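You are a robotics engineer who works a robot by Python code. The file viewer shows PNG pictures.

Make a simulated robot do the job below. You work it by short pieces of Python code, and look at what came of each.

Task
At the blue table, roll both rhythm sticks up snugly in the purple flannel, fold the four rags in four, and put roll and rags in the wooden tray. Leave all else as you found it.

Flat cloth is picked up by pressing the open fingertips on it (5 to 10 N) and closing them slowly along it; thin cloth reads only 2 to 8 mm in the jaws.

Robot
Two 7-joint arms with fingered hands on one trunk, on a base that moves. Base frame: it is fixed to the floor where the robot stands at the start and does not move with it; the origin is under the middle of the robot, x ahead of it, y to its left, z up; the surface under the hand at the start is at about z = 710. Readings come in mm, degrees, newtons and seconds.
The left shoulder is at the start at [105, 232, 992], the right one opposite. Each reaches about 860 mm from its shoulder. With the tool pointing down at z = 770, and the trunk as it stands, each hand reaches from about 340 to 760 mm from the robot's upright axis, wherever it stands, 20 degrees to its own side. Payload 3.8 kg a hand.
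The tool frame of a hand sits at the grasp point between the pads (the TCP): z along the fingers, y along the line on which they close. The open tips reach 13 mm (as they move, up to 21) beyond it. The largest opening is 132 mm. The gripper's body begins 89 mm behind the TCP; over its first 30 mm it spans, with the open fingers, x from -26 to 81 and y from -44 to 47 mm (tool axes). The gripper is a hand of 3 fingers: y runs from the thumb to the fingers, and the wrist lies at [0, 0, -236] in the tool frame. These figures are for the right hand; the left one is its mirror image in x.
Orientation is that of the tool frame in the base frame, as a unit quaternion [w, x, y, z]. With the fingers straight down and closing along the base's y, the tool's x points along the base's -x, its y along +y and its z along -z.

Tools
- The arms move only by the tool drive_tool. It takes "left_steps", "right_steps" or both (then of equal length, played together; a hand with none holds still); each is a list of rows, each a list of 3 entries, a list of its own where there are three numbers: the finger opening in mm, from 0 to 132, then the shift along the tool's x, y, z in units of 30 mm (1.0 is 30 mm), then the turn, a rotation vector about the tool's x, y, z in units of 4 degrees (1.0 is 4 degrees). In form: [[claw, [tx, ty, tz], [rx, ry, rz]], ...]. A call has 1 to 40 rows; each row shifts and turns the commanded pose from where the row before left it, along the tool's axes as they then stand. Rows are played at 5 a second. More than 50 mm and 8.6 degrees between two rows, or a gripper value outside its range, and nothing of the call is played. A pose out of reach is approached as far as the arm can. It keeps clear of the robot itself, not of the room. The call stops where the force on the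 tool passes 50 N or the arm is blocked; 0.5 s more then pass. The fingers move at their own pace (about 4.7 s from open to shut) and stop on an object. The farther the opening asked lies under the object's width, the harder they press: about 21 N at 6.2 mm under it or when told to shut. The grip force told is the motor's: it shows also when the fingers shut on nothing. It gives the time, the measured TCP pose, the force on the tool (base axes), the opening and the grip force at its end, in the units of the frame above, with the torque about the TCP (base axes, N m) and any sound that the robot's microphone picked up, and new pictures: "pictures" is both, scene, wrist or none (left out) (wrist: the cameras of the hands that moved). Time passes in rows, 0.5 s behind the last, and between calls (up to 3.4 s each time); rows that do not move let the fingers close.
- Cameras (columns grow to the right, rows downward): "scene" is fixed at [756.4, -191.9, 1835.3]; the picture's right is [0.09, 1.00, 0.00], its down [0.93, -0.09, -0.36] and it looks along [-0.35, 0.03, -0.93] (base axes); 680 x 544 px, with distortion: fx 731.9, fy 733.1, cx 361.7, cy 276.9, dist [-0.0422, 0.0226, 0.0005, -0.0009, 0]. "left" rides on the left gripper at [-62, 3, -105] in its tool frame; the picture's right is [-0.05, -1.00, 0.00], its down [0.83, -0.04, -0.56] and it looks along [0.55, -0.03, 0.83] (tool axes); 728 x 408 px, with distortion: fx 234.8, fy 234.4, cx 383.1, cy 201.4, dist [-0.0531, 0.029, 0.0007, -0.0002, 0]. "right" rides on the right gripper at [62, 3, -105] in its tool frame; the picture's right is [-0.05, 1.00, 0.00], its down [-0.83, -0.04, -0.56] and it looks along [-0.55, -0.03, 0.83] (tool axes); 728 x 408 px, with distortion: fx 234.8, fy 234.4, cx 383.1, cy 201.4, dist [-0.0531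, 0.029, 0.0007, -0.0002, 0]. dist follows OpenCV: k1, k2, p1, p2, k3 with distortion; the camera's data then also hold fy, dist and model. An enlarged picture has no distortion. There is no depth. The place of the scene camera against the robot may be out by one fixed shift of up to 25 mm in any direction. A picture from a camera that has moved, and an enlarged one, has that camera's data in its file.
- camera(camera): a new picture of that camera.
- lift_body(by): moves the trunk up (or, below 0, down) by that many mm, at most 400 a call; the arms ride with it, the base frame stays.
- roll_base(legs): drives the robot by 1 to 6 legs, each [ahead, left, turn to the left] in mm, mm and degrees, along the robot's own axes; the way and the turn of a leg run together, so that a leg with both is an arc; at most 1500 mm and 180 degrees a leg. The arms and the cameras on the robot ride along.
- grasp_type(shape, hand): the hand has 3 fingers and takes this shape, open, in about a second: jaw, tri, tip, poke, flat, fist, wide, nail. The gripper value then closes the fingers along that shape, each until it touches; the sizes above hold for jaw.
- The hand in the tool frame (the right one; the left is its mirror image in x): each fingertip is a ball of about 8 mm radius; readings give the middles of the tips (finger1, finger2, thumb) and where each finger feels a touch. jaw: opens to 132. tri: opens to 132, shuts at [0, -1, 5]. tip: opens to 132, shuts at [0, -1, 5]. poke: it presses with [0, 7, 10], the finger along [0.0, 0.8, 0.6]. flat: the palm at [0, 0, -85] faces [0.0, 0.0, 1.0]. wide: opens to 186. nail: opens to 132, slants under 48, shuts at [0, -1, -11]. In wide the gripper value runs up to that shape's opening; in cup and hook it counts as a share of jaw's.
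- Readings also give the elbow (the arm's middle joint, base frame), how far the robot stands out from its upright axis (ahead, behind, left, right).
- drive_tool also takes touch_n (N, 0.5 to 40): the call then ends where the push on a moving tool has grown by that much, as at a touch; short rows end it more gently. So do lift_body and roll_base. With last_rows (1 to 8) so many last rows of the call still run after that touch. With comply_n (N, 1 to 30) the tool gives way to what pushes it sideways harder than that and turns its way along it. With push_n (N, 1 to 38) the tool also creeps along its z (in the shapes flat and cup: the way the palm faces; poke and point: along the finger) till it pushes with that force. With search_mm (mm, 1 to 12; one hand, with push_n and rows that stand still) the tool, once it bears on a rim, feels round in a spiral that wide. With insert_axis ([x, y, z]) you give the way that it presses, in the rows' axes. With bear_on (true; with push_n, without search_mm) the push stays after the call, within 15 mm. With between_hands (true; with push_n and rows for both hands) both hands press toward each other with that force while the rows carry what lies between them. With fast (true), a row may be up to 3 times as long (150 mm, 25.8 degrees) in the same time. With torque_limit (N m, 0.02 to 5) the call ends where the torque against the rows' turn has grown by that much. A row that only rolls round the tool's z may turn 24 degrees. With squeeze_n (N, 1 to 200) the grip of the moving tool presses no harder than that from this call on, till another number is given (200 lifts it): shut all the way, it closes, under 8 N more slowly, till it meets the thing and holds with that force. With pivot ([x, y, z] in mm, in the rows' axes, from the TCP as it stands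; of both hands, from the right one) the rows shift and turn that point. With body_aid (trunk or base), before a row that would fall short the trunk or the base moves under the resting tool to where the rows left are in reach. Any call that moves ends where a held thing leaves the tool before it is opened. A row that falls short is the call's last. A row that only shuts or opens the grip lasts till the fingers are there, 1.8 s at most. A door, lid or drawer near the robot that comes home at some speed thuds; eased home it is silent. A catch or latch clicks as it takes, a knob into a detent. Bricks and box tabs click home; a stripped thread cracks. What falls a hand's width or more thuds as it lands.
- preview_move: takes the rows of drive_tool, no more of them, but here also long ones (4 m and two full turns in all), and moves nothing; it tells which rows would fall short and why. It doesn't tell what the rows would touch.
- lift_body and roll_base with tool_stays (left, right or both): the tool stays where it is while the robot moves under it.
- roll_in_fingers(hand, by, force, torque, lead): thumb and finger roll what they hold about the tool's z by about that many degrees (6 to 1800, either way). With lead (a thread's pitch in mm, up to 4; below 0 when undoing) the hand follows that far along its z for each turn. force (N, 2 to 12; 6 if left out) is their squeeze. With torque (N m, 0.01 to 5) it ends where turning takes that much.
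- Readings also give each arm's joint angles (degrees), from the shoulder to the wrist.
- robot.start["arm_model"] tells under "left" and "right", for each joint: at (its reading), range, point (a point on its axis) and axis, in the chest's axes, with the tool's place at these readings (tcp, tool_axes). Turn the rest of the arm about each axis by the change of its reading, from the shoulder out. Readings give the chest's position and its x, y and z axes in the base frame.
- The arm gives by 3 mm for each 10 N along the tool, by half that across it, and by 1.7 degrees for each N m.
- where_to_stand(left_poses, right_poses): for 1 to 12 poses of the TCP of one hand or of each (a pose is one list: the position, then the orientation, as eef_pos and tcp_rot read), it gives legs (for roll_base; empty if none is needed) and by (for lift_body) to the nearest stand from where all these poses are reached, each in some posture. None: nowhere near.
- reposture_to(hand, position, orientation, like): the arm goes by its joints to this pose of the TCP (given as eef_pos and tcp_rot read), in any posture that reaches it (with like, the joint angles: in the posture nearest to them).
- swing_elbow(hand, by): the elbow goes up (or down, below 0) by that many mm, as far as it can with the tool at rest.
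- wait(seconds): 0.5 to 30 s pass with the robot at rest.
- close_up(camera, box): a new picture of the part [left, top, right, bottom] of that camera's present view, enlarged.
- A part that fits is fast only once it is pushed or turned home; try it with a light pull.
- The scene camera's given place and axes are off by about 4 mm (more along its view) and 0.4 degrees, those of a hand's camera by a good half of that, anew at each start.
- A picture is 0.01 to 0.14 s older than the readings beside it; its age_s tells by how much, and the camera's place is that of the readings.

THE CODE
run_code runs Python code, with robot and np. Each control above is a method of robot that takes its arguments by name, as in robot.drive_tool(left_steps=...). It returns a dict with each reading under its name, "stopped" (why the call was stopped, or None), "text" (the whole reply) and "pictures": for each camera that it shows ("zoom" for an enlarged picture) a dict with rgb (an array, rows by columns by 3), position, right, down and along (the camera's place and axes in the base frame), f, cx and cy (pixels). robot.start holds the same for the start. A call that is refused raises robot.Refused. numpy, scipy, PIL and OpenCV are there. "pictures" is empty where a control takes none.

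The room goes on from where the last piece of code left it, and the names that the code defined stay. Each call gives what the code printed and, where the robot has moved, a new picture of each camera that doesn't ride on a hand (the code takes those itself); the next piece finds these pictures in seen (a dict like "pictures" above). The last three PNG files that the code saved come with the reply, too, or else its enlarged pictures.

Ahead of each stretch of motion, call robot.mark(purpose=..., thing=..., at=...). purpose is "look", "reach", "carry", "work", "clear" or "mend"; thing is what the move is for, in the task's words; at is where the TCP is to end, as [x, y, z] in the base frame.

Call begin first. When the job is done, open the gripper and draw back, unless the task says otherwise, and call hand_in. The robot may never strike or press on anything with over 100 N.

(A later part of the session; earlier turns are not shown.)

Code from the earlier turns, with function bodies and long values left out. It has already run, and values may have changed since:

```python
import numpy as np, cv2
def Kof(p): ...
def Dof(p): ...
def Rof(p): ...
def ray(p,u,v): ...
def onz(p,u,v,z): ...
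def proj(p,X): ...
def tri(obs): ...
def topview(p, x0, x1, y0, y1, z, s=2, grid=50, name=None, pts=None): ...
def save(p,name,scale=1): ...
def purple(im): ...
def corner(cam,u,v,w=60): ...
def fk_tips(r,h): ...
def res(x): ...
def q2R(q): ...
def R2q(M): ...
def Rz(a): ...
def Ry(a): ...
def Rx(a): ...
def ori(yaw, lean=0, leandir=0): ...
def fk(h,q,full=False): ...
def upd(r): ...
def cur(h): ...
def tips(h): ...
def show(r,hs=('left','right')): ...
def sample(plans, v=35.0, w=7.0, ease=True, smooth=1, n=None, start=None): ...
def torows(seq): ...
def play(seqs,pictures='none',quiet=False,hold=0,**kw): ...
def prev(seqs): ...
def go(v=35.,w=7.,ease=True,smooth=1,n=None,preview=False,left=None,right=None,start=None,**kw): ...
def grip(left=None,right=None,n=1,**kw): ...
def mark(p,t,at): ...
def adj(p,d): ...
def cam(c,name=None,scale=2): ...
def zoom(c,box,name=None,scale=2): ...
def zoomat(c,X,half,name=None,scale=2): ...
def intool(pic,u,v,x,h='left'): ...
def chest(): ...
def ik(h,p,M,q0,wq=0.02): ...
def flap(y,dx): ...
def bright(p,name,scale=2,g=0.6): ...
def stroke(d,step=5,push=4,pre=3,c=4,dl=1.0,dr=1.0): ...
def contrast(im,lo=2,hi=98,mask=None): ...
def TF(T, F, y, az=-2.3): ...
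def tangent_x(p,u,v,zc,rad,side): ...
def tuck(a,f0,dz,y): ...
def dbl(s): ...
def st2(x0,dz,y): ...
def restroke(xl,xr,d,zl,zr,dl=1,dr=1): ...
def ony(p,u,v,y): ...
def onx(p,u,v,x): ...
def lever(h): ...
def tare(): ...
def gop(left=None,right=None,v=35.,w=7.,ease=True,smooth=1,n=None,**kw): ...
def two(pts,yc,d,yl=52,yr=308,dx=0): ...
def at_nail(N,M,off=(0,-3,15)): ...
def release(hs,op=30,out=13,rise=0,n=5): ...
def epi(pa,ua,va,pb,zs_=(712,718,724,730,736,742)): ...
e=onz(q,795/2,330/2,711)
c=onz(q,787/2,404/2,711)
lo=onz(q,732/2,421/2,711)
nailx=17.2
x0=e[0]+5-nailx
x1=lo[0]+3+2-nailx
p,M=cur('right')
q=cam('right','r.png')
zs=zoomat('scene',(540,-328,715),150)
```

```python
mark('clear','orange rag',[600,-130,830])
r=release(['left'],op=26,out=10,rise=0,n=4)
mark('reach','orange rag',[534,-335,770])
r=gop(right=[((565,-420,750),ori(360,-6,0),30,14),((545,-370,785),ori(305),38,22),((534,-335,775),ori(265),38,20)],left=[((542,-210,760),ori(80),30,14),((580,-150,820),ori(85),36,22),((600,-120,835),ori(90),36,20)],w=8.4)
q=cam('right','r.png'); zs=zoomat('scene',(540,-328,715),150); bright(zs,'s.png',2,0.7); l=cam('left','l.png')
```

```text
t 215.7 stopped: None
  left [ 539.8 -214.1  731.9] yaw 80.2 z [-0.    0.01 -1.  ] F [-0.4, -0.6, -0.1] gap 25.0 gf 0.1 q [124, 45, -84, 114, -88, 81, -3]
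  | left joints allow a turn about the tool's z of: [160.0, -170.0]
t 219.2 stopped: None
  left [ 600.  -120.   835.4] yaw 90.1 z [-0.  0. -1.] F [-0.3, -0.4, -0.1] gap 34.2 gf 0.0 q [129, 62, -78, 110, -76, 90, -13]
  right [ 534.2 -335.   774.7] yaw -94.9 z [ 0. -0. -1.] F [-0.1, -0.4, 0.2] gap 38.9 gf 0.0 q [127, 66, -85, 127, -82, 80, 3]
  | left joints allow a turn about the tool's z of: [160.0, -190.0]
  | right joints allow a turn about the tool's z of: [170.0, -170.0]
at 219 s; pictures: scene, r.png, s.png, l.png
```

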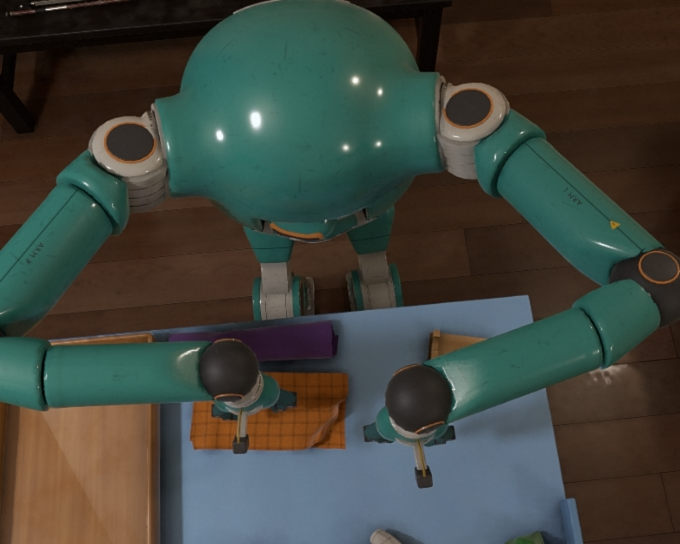

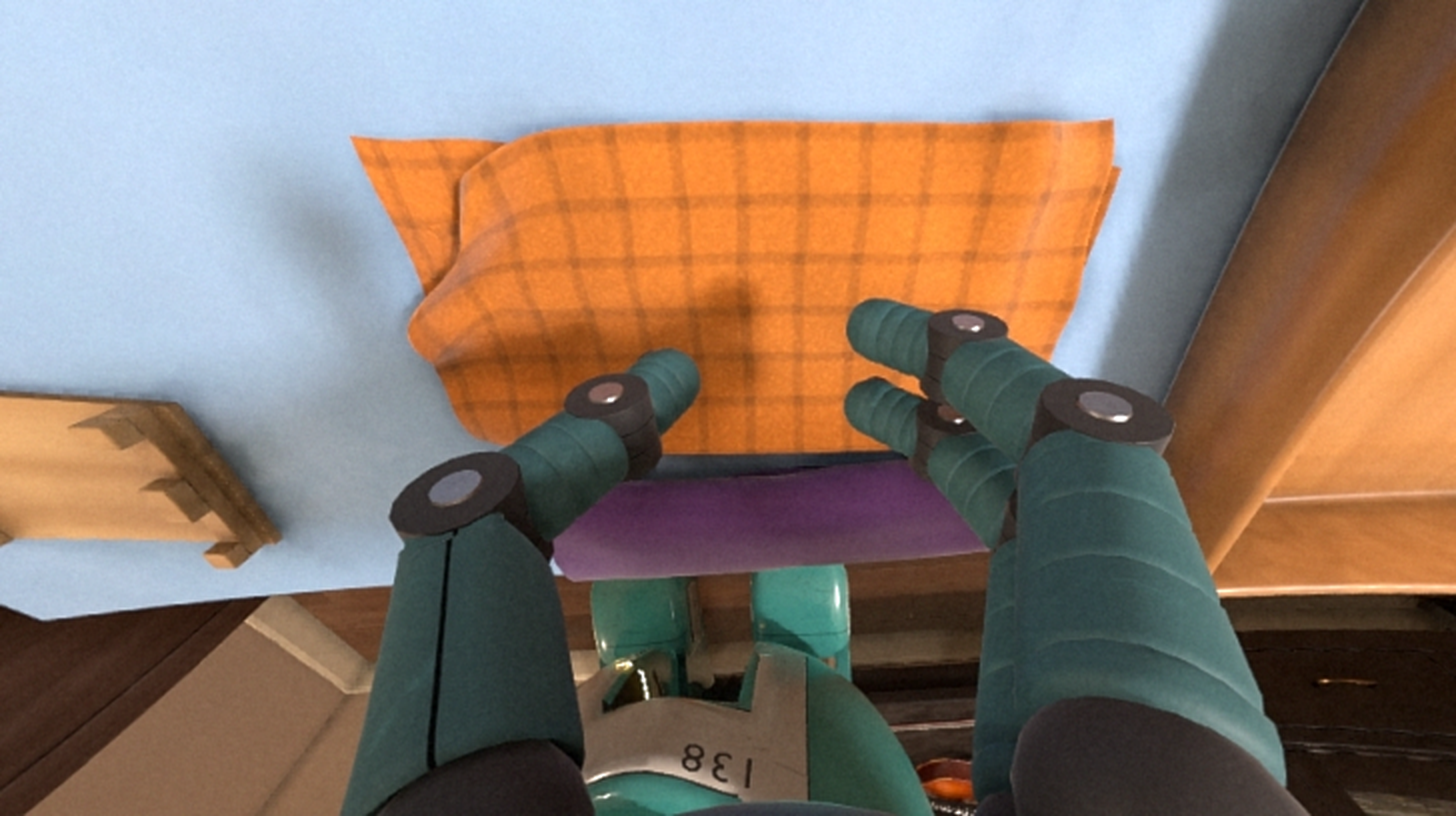

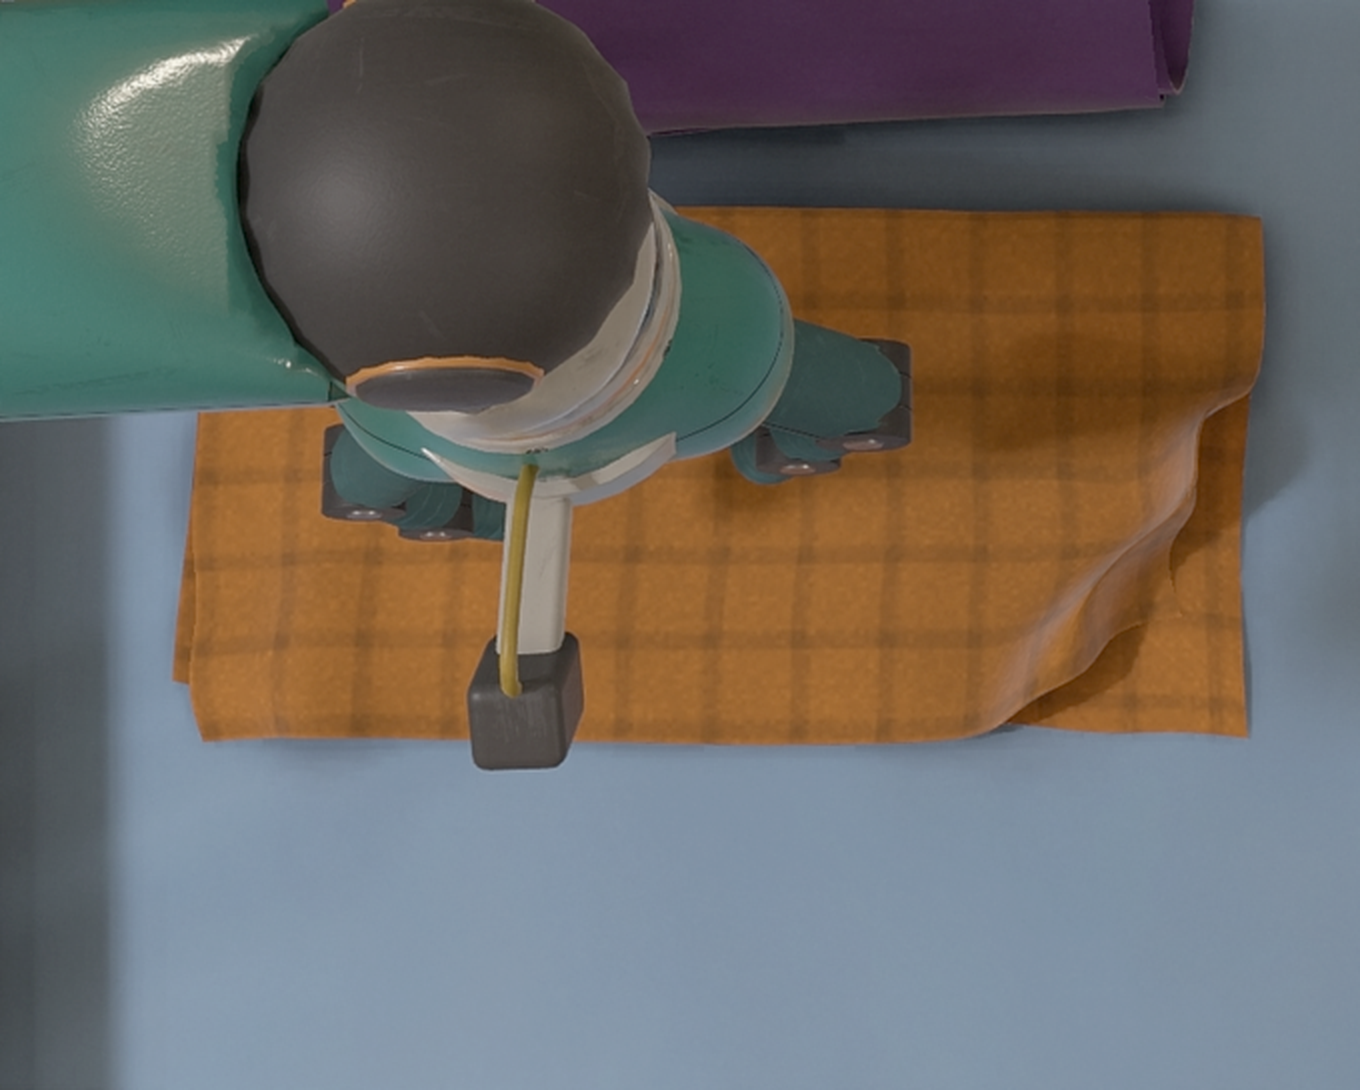

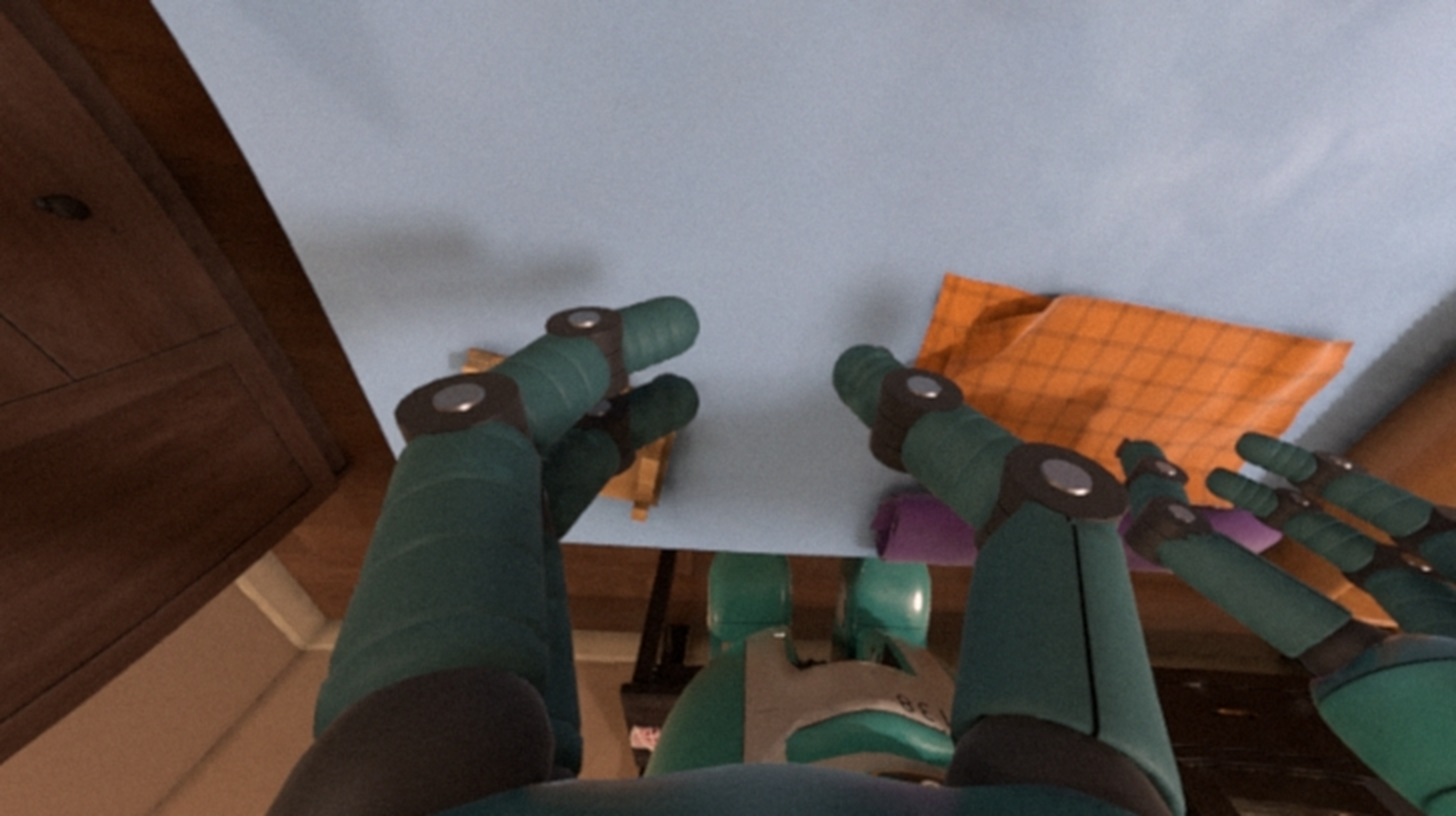

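```python
a=onz(q,351/2,136/2,711); b=onz(q,1119/2,168/2,711); b2=onz(q,1113/2,120/2,711); f1=onz(q,665/2,453/2,717); f2=onz(q,860/2,453/2,717); m=onz(q,745/2,121/2,713); sl=onz(q,462/2,425/2,714); sr=onz(q,1055/2,355/2,713)
print(a,b,b2,f1,f2,m,sl,sr)
u=(f1-f2)[:2]; u/=np.linalg.norm(u); print('az',np.degrees(np.arctan2(u[1],u[0])))
n=np.array([u[1],-u[0]])
su=((a[:2]@u+sl[:2]@u)/2+((b[:2]+b2[:2])@u/2+sr[:2]@u)/2)/2; sn=(f1[:2]@n+m[:2]@n)/2
C=su*u+sn*n; print('centre',C,'len',a[:2]@u-b[:2]@u,sl[:2]@u-sr[:2]@u,'wid',m[:2]@n-f1[:2]@n)
yaw=np.degrees(np.arctan2(-u[1],-u[0]))%360
mark('work','orange rag',[C[0],C[1],726])
r=gop(right=[((C[0],C[1],745),ori(yaw,0.2,yaw),36,15),((C[0],C[1],731),None,36,9)]); tare()
r=grip(right=36,n=5,push_n=9); print(lever('right'))
```

```text
[ 603.70386624 -212.3852986   711.        ] [ 561.12888362 -455.28926749  711.        ] [ 575.43779967 -449.61157754  711.        ] [ 468.49821508 -280.3675265   717.        ] [ 456.61897597 -366.61641647  717.        ] [ 590.19052964 -336.27801519  713.        ] [ 493.82475891 -193.53512889  714.        ] [ 493.59018428 -446.87923131  713.        ]
az 82.1578733706742
centre [ 527.10832805 -324.55750927] len 246.44137962314124 251.00678096558235 wid 128.1828719234673
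t 220.5 stopped: None
  right [ 527.1 -324.4  731.2] yaw -97.9 z [-0.   -0.01 -1.  ] F [-0.4, -0.6, 0.3] gap 37.9 gf 0.0 q [123, 62, -88, 128, -89, 78, 10]
  | right joints allow a turn about the tool's z of: [160.0, -180.0]
t 222.0 stopped: None
  right [ 527.3 -324.2  724.8] yaw -97.9 z [ 0.   -0.01 -1.  ] F [-0.5, -0.8, 9.1] gap 33.5 gf 1.6 q [122, 62, -88, 127, -90, 77, 10]
  | left_mean force: [-0.22, -0.43, -0.12]
  | right_mean force: [-0.54, -0.74, 5.75]
  | right joints allow a turn about the tool's z of: [160.0, -180.0]
Fz 9.1 lever y -3 x -0
at 222 s; pictures: scene
```

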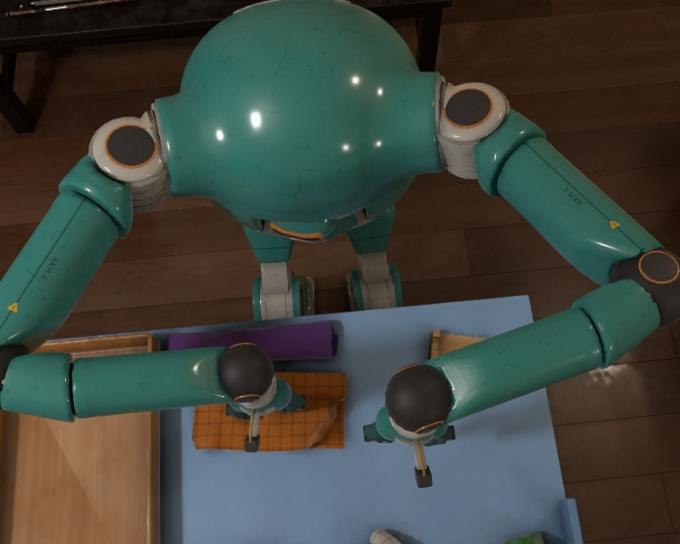

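```python
q=cam('right','r.png'); zs=zoomat('scene',(540,-328,715),150); bright(zs,'s.png',2,0.7)
print(proj(q,cur('right')[0]+[[0,0,-13],[25,-3.5,-13],[50,-7,-13]])*2)
```

```text
[[766.48117435 357.064593  ]
 [761.45695071 268.67448209]
 [755.17285503 158.52054018]]
at 222 s; pictures: r.png, s.png
```

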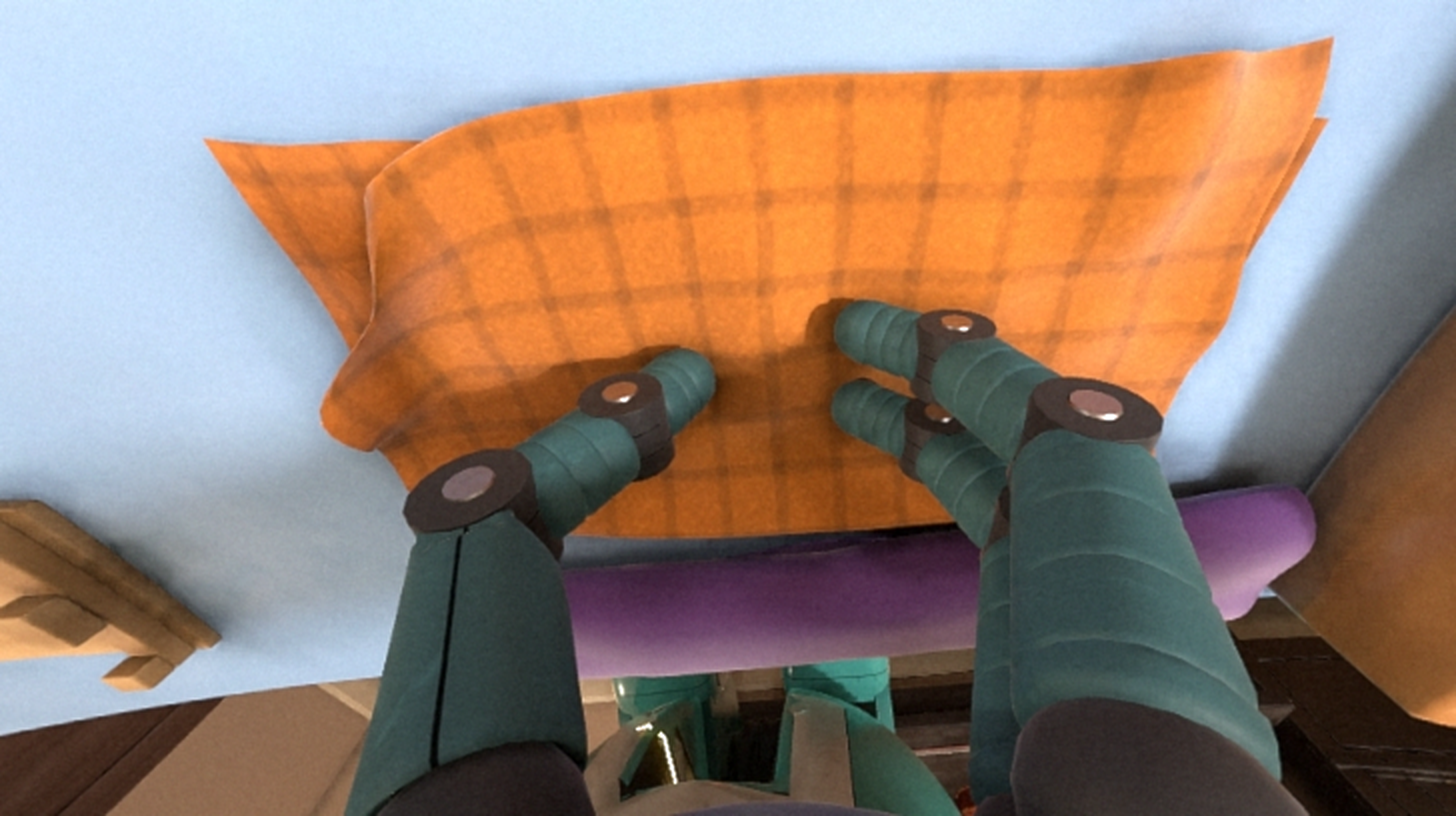

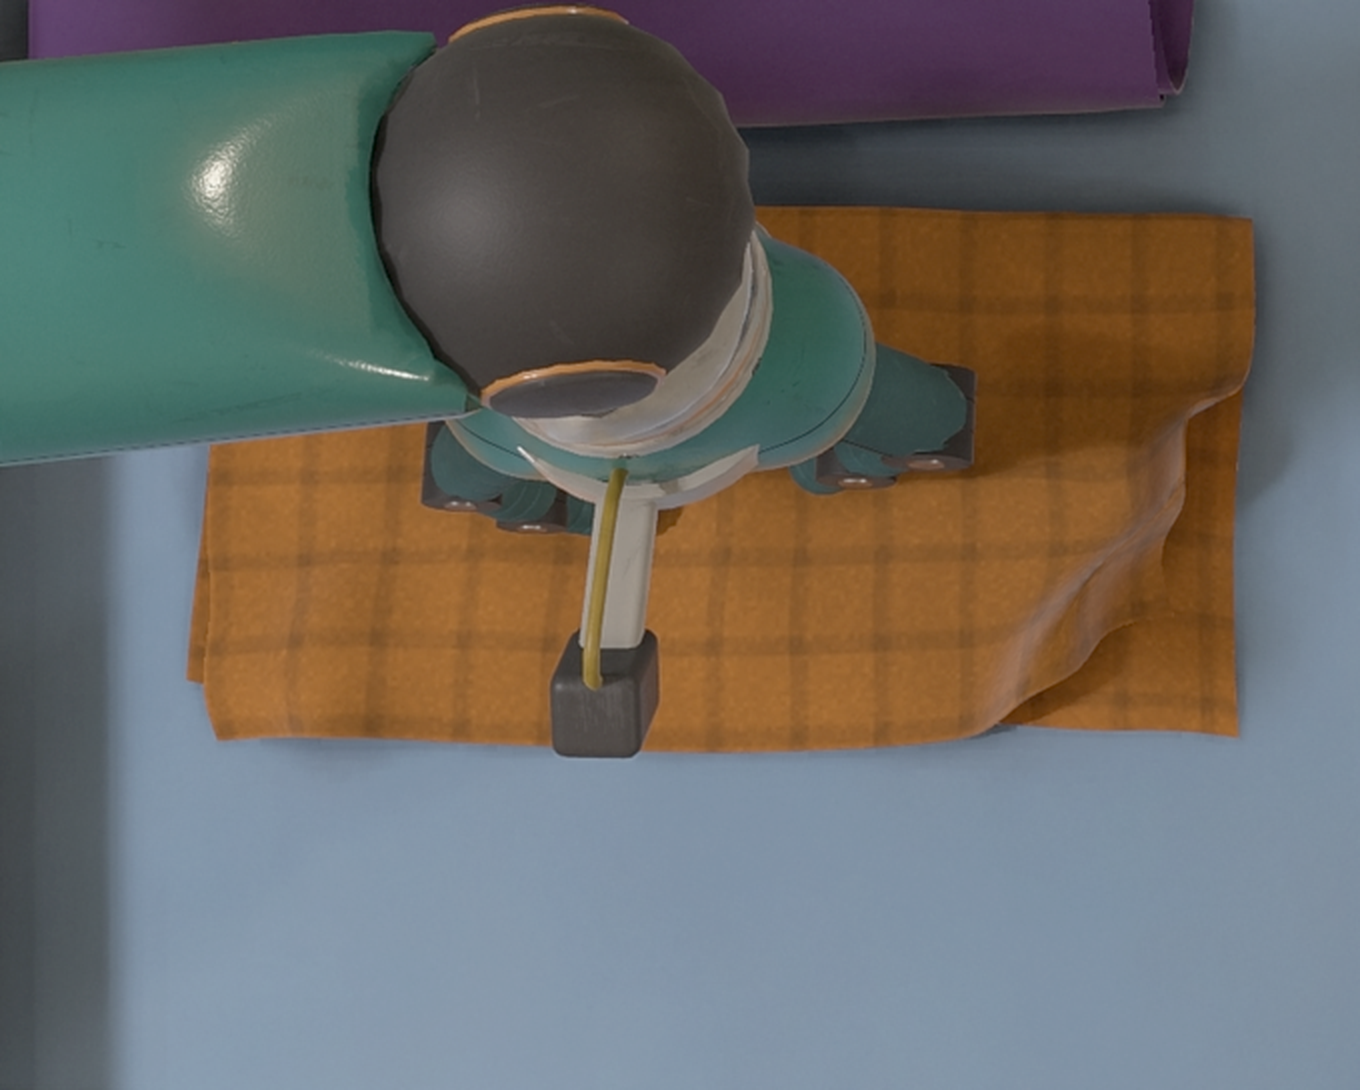

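```python
r=grip(right=0,n=2,push_n=9,squeeze_n=7)
q=cam('right','r0.png')
p,M=cur('right')
r=gop(right=[(p+[0,0,40],M,0,12),(p+[6,-30,140],ori(266),0,20)],squeeze_n=7)
q=cam('right','r.png'); zl=zoomat('left',cur('right')[0]-[0,0,65],130); bright(zl,'l.png',2,0.7); zs=zoomat('scene',cur('right')[0]-[0,0,65],120); bright(zs,'s.png',2,0.7)
```

```text
t 223.0 stopped: None
  right [ 527.5 -324.9  723.6] yaw -97.9 z [ 0.   -0.01 -1.  ] F [-0.2, -0.8, 7.3] gap 24.2 gf 6.8 q [122, 62, -88, 127, -90, 77, 10]
  | left_mean force: [-0.23, -0.4, -0.13]
  | right_mean force: [-0.24, -0.74, 7.35]
  | right joints allow a turn about the tool's z of: [160.0, -180.0]
t 226.7 stopped: None
  right [ 532.8 -355.3  861.9] yaw -94.4 z [-0.  0. -1.] F [-0.3, -0.2, -0.3] gap 3.5 gf 6.8 q [134, 72, -77, 125, -70, 90, -3]
  | right joints allow a turn about the tool's z of: [180.0, -170.0]
  err right [-0.7 -0.4 -1.7] 0.4
at 227 s; pictures: scene, r.png, l.png, s.png
```

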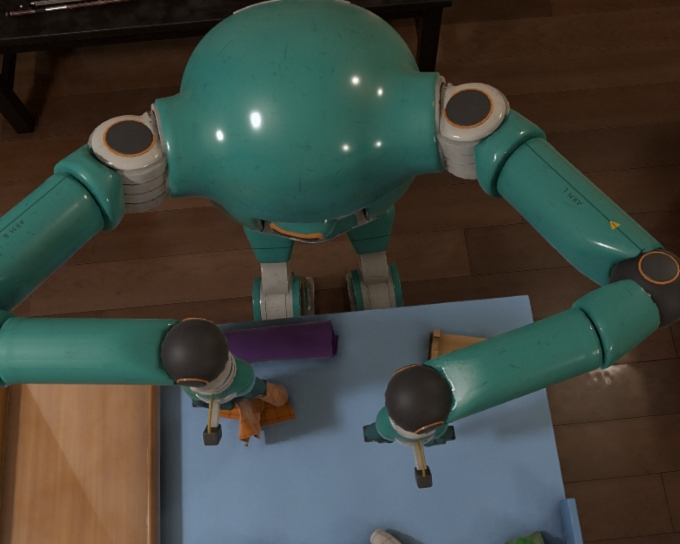

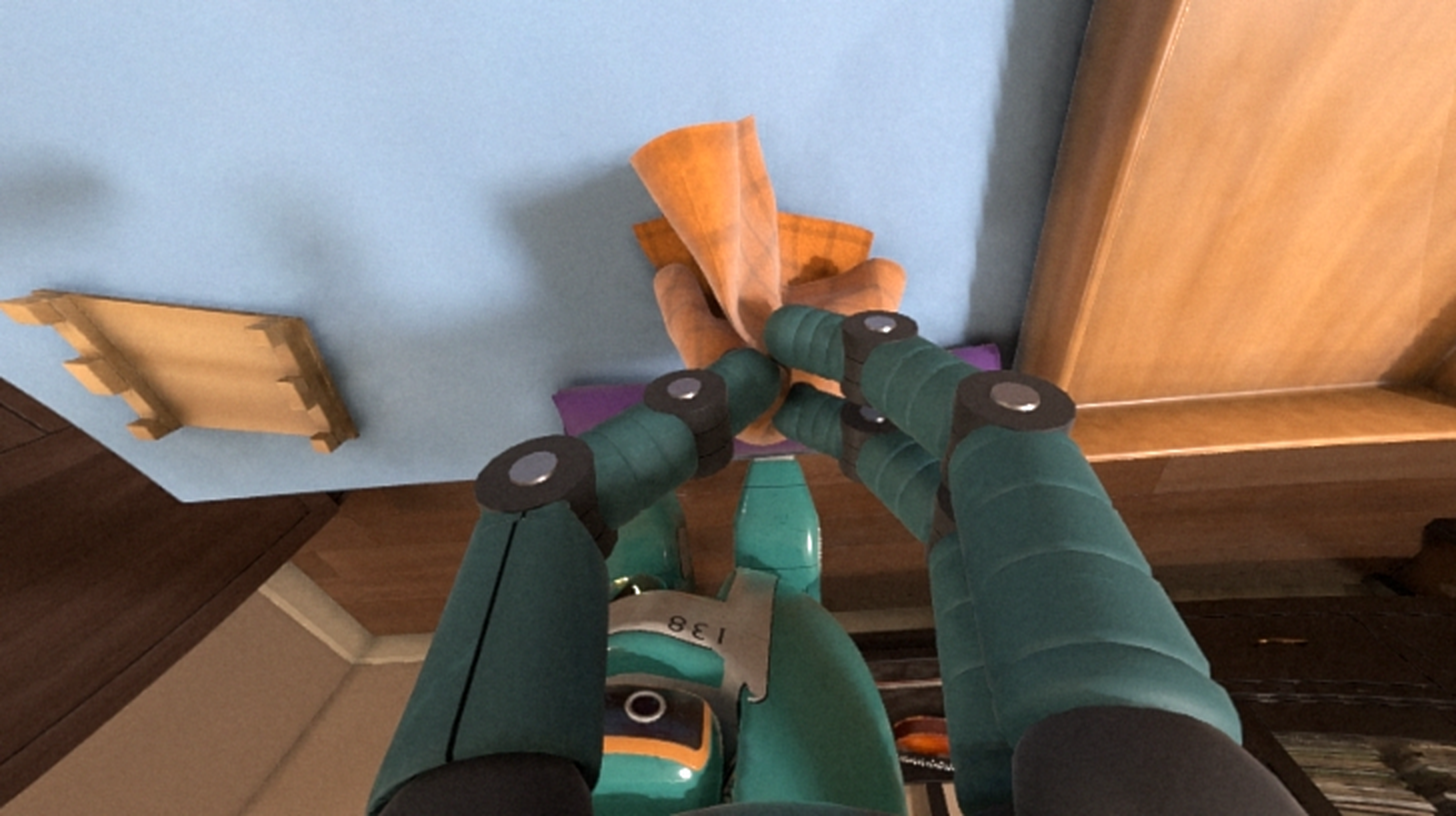

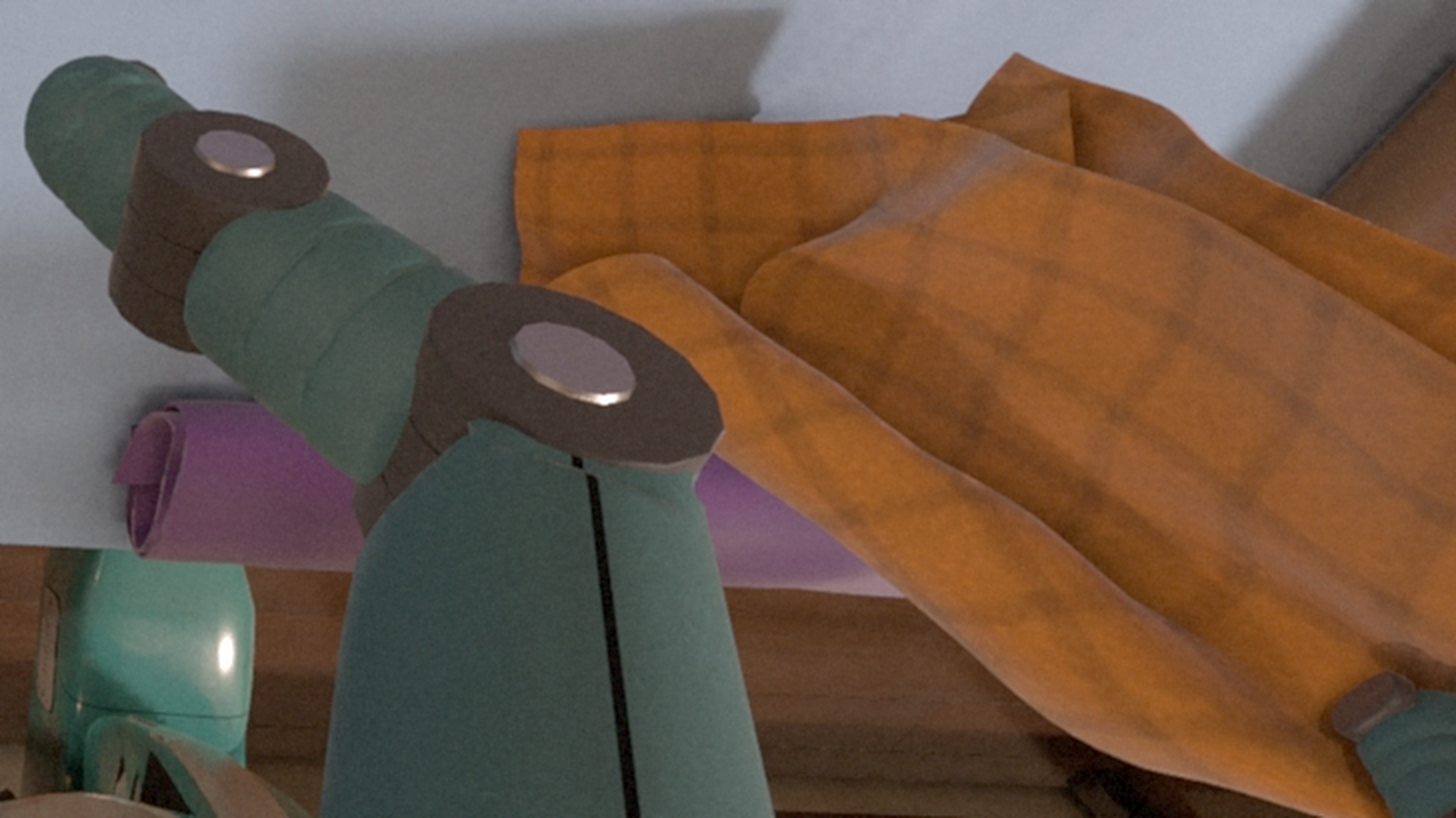

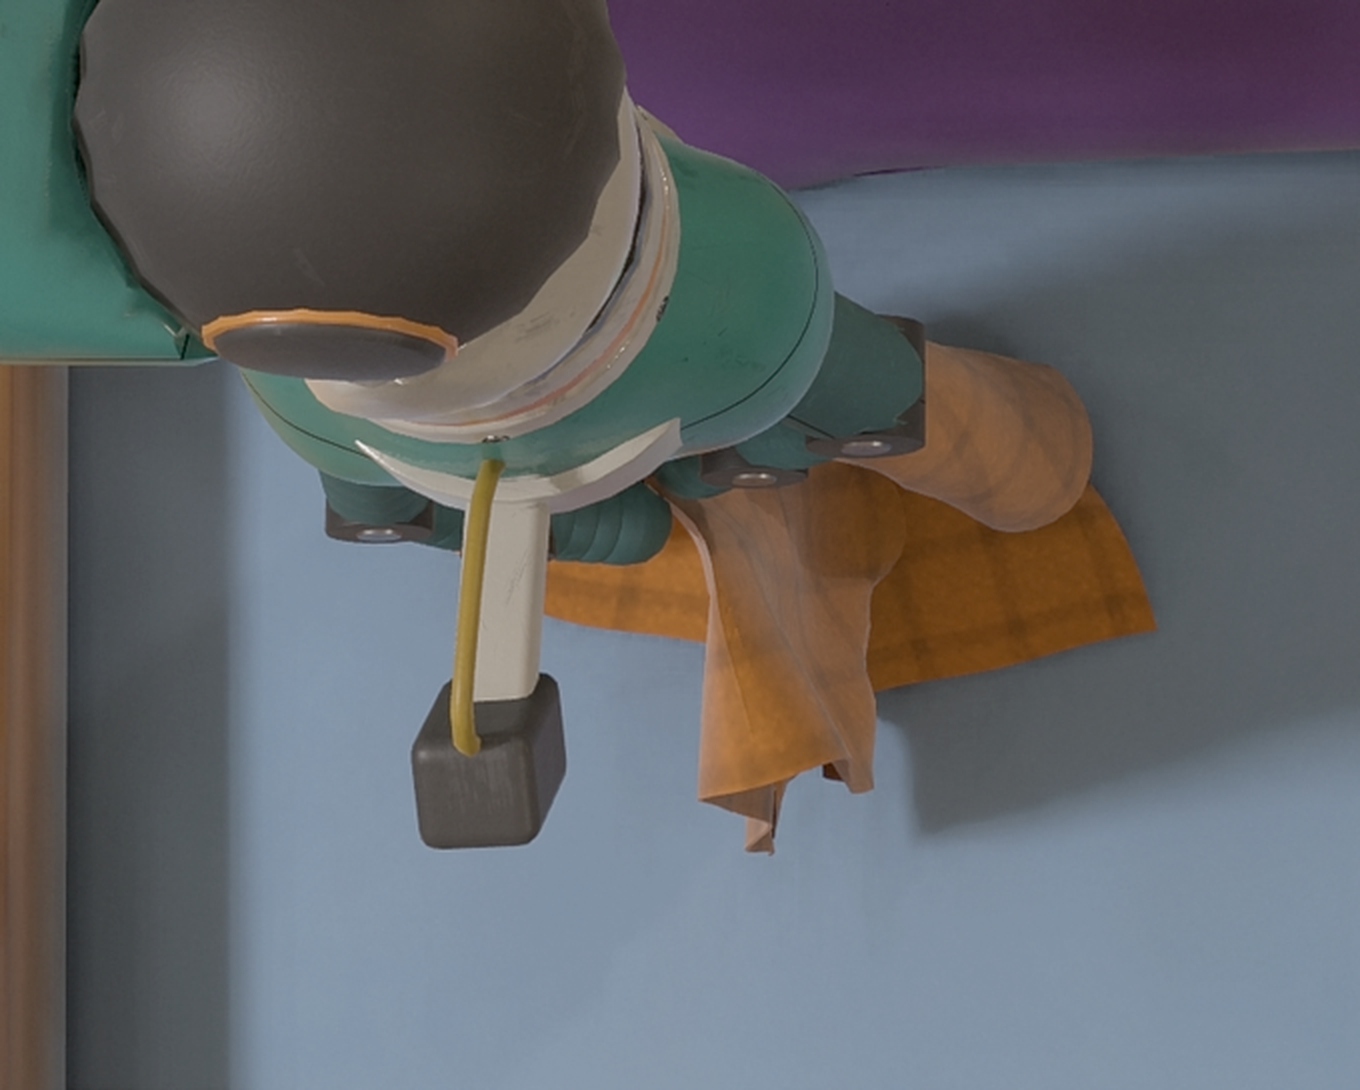

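View /workdir/runs/start0/r0.png

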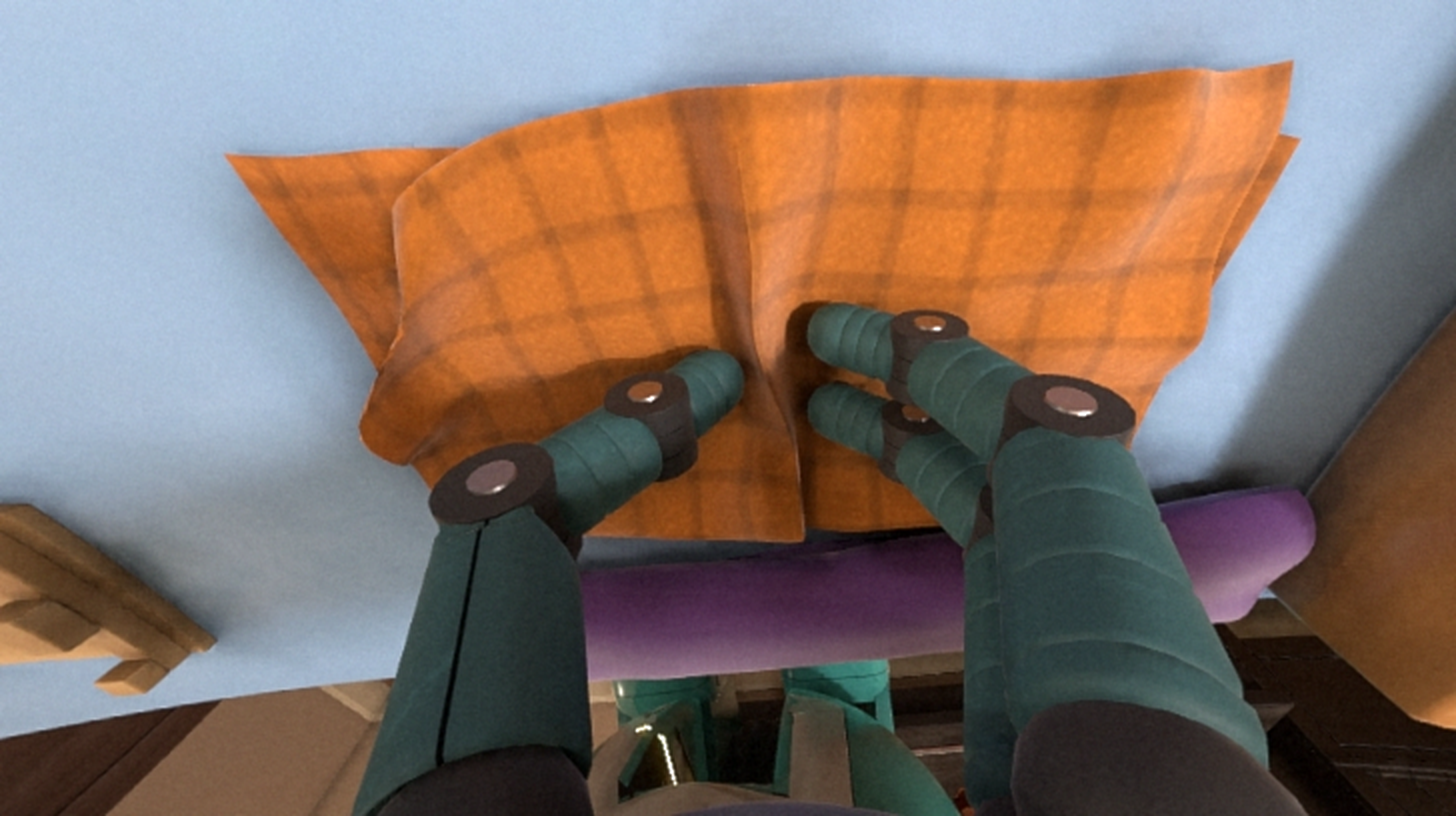

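```python
c=onz(zl,518/2,128/2,711); e1=onz(zl,760/2,122/2,711); e2=onz(zl,520/2,270/2,711); print(c,e1,e2,onz(zs,1157/2,630/2,711))
print('right corner',onz(q,873/2,232/2,711),onz(q,635/2,227/2,711))
mark('mend','orange rag',[c[0]-14,c[1]-14,726])
r=gop(right=[((530,-365,850),ori(270,8,90),0,14),((522,-385,825),ori(275,20,90),0,14)],left=[((590,-200,810),ori(70),30,25),((c[0]-8,c[1]+5,770),ori(48),30,20)],squeeze_n=7)
l=cam('left','l.png'); q=cam('right','r.png'); zs=zoomat('scene',(540,-340,740),140); bright(zs,'s.png',2,0.7)
```

```text
[ 537.6720145  -281.66398092  711.        ] [ 542.55058842 -339.84744678  711.        ] [ 494.51870489 -299.15351833  711.        ] [ 539.75779152 -279.96458822  711.        ]
right corner [ 526.0959374  -411.29390531  711.        ] [ 544.61184265 -287.13489172  711.        ]
t 229.9 stopped: None
  left [ 529.3 -275.9  770.1] yaw 47.8 z [-0. -0. -1.] F [-0.1, -0.5, 0.2] gap 30.7 gf 0.1 q [128, 35, -80, 107, -84, 85, -33]
  right [ 522.2 -384.8  824.6] yaw -84.5 z [ 0.    0.34 -0.94] F [-0.3, -0.6, 0.1] gap 3.4 gf 6.6 q [118, 93, -73, 134, -69, 68, -28]
  | left joints allow a turn about the tool's z of: [140.0, -230.0]
  | right joints allow a turn about the tool's z of: [200.0, -140.0]
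at 230 s; pictures: scene, l.png, r.png, s.png
```

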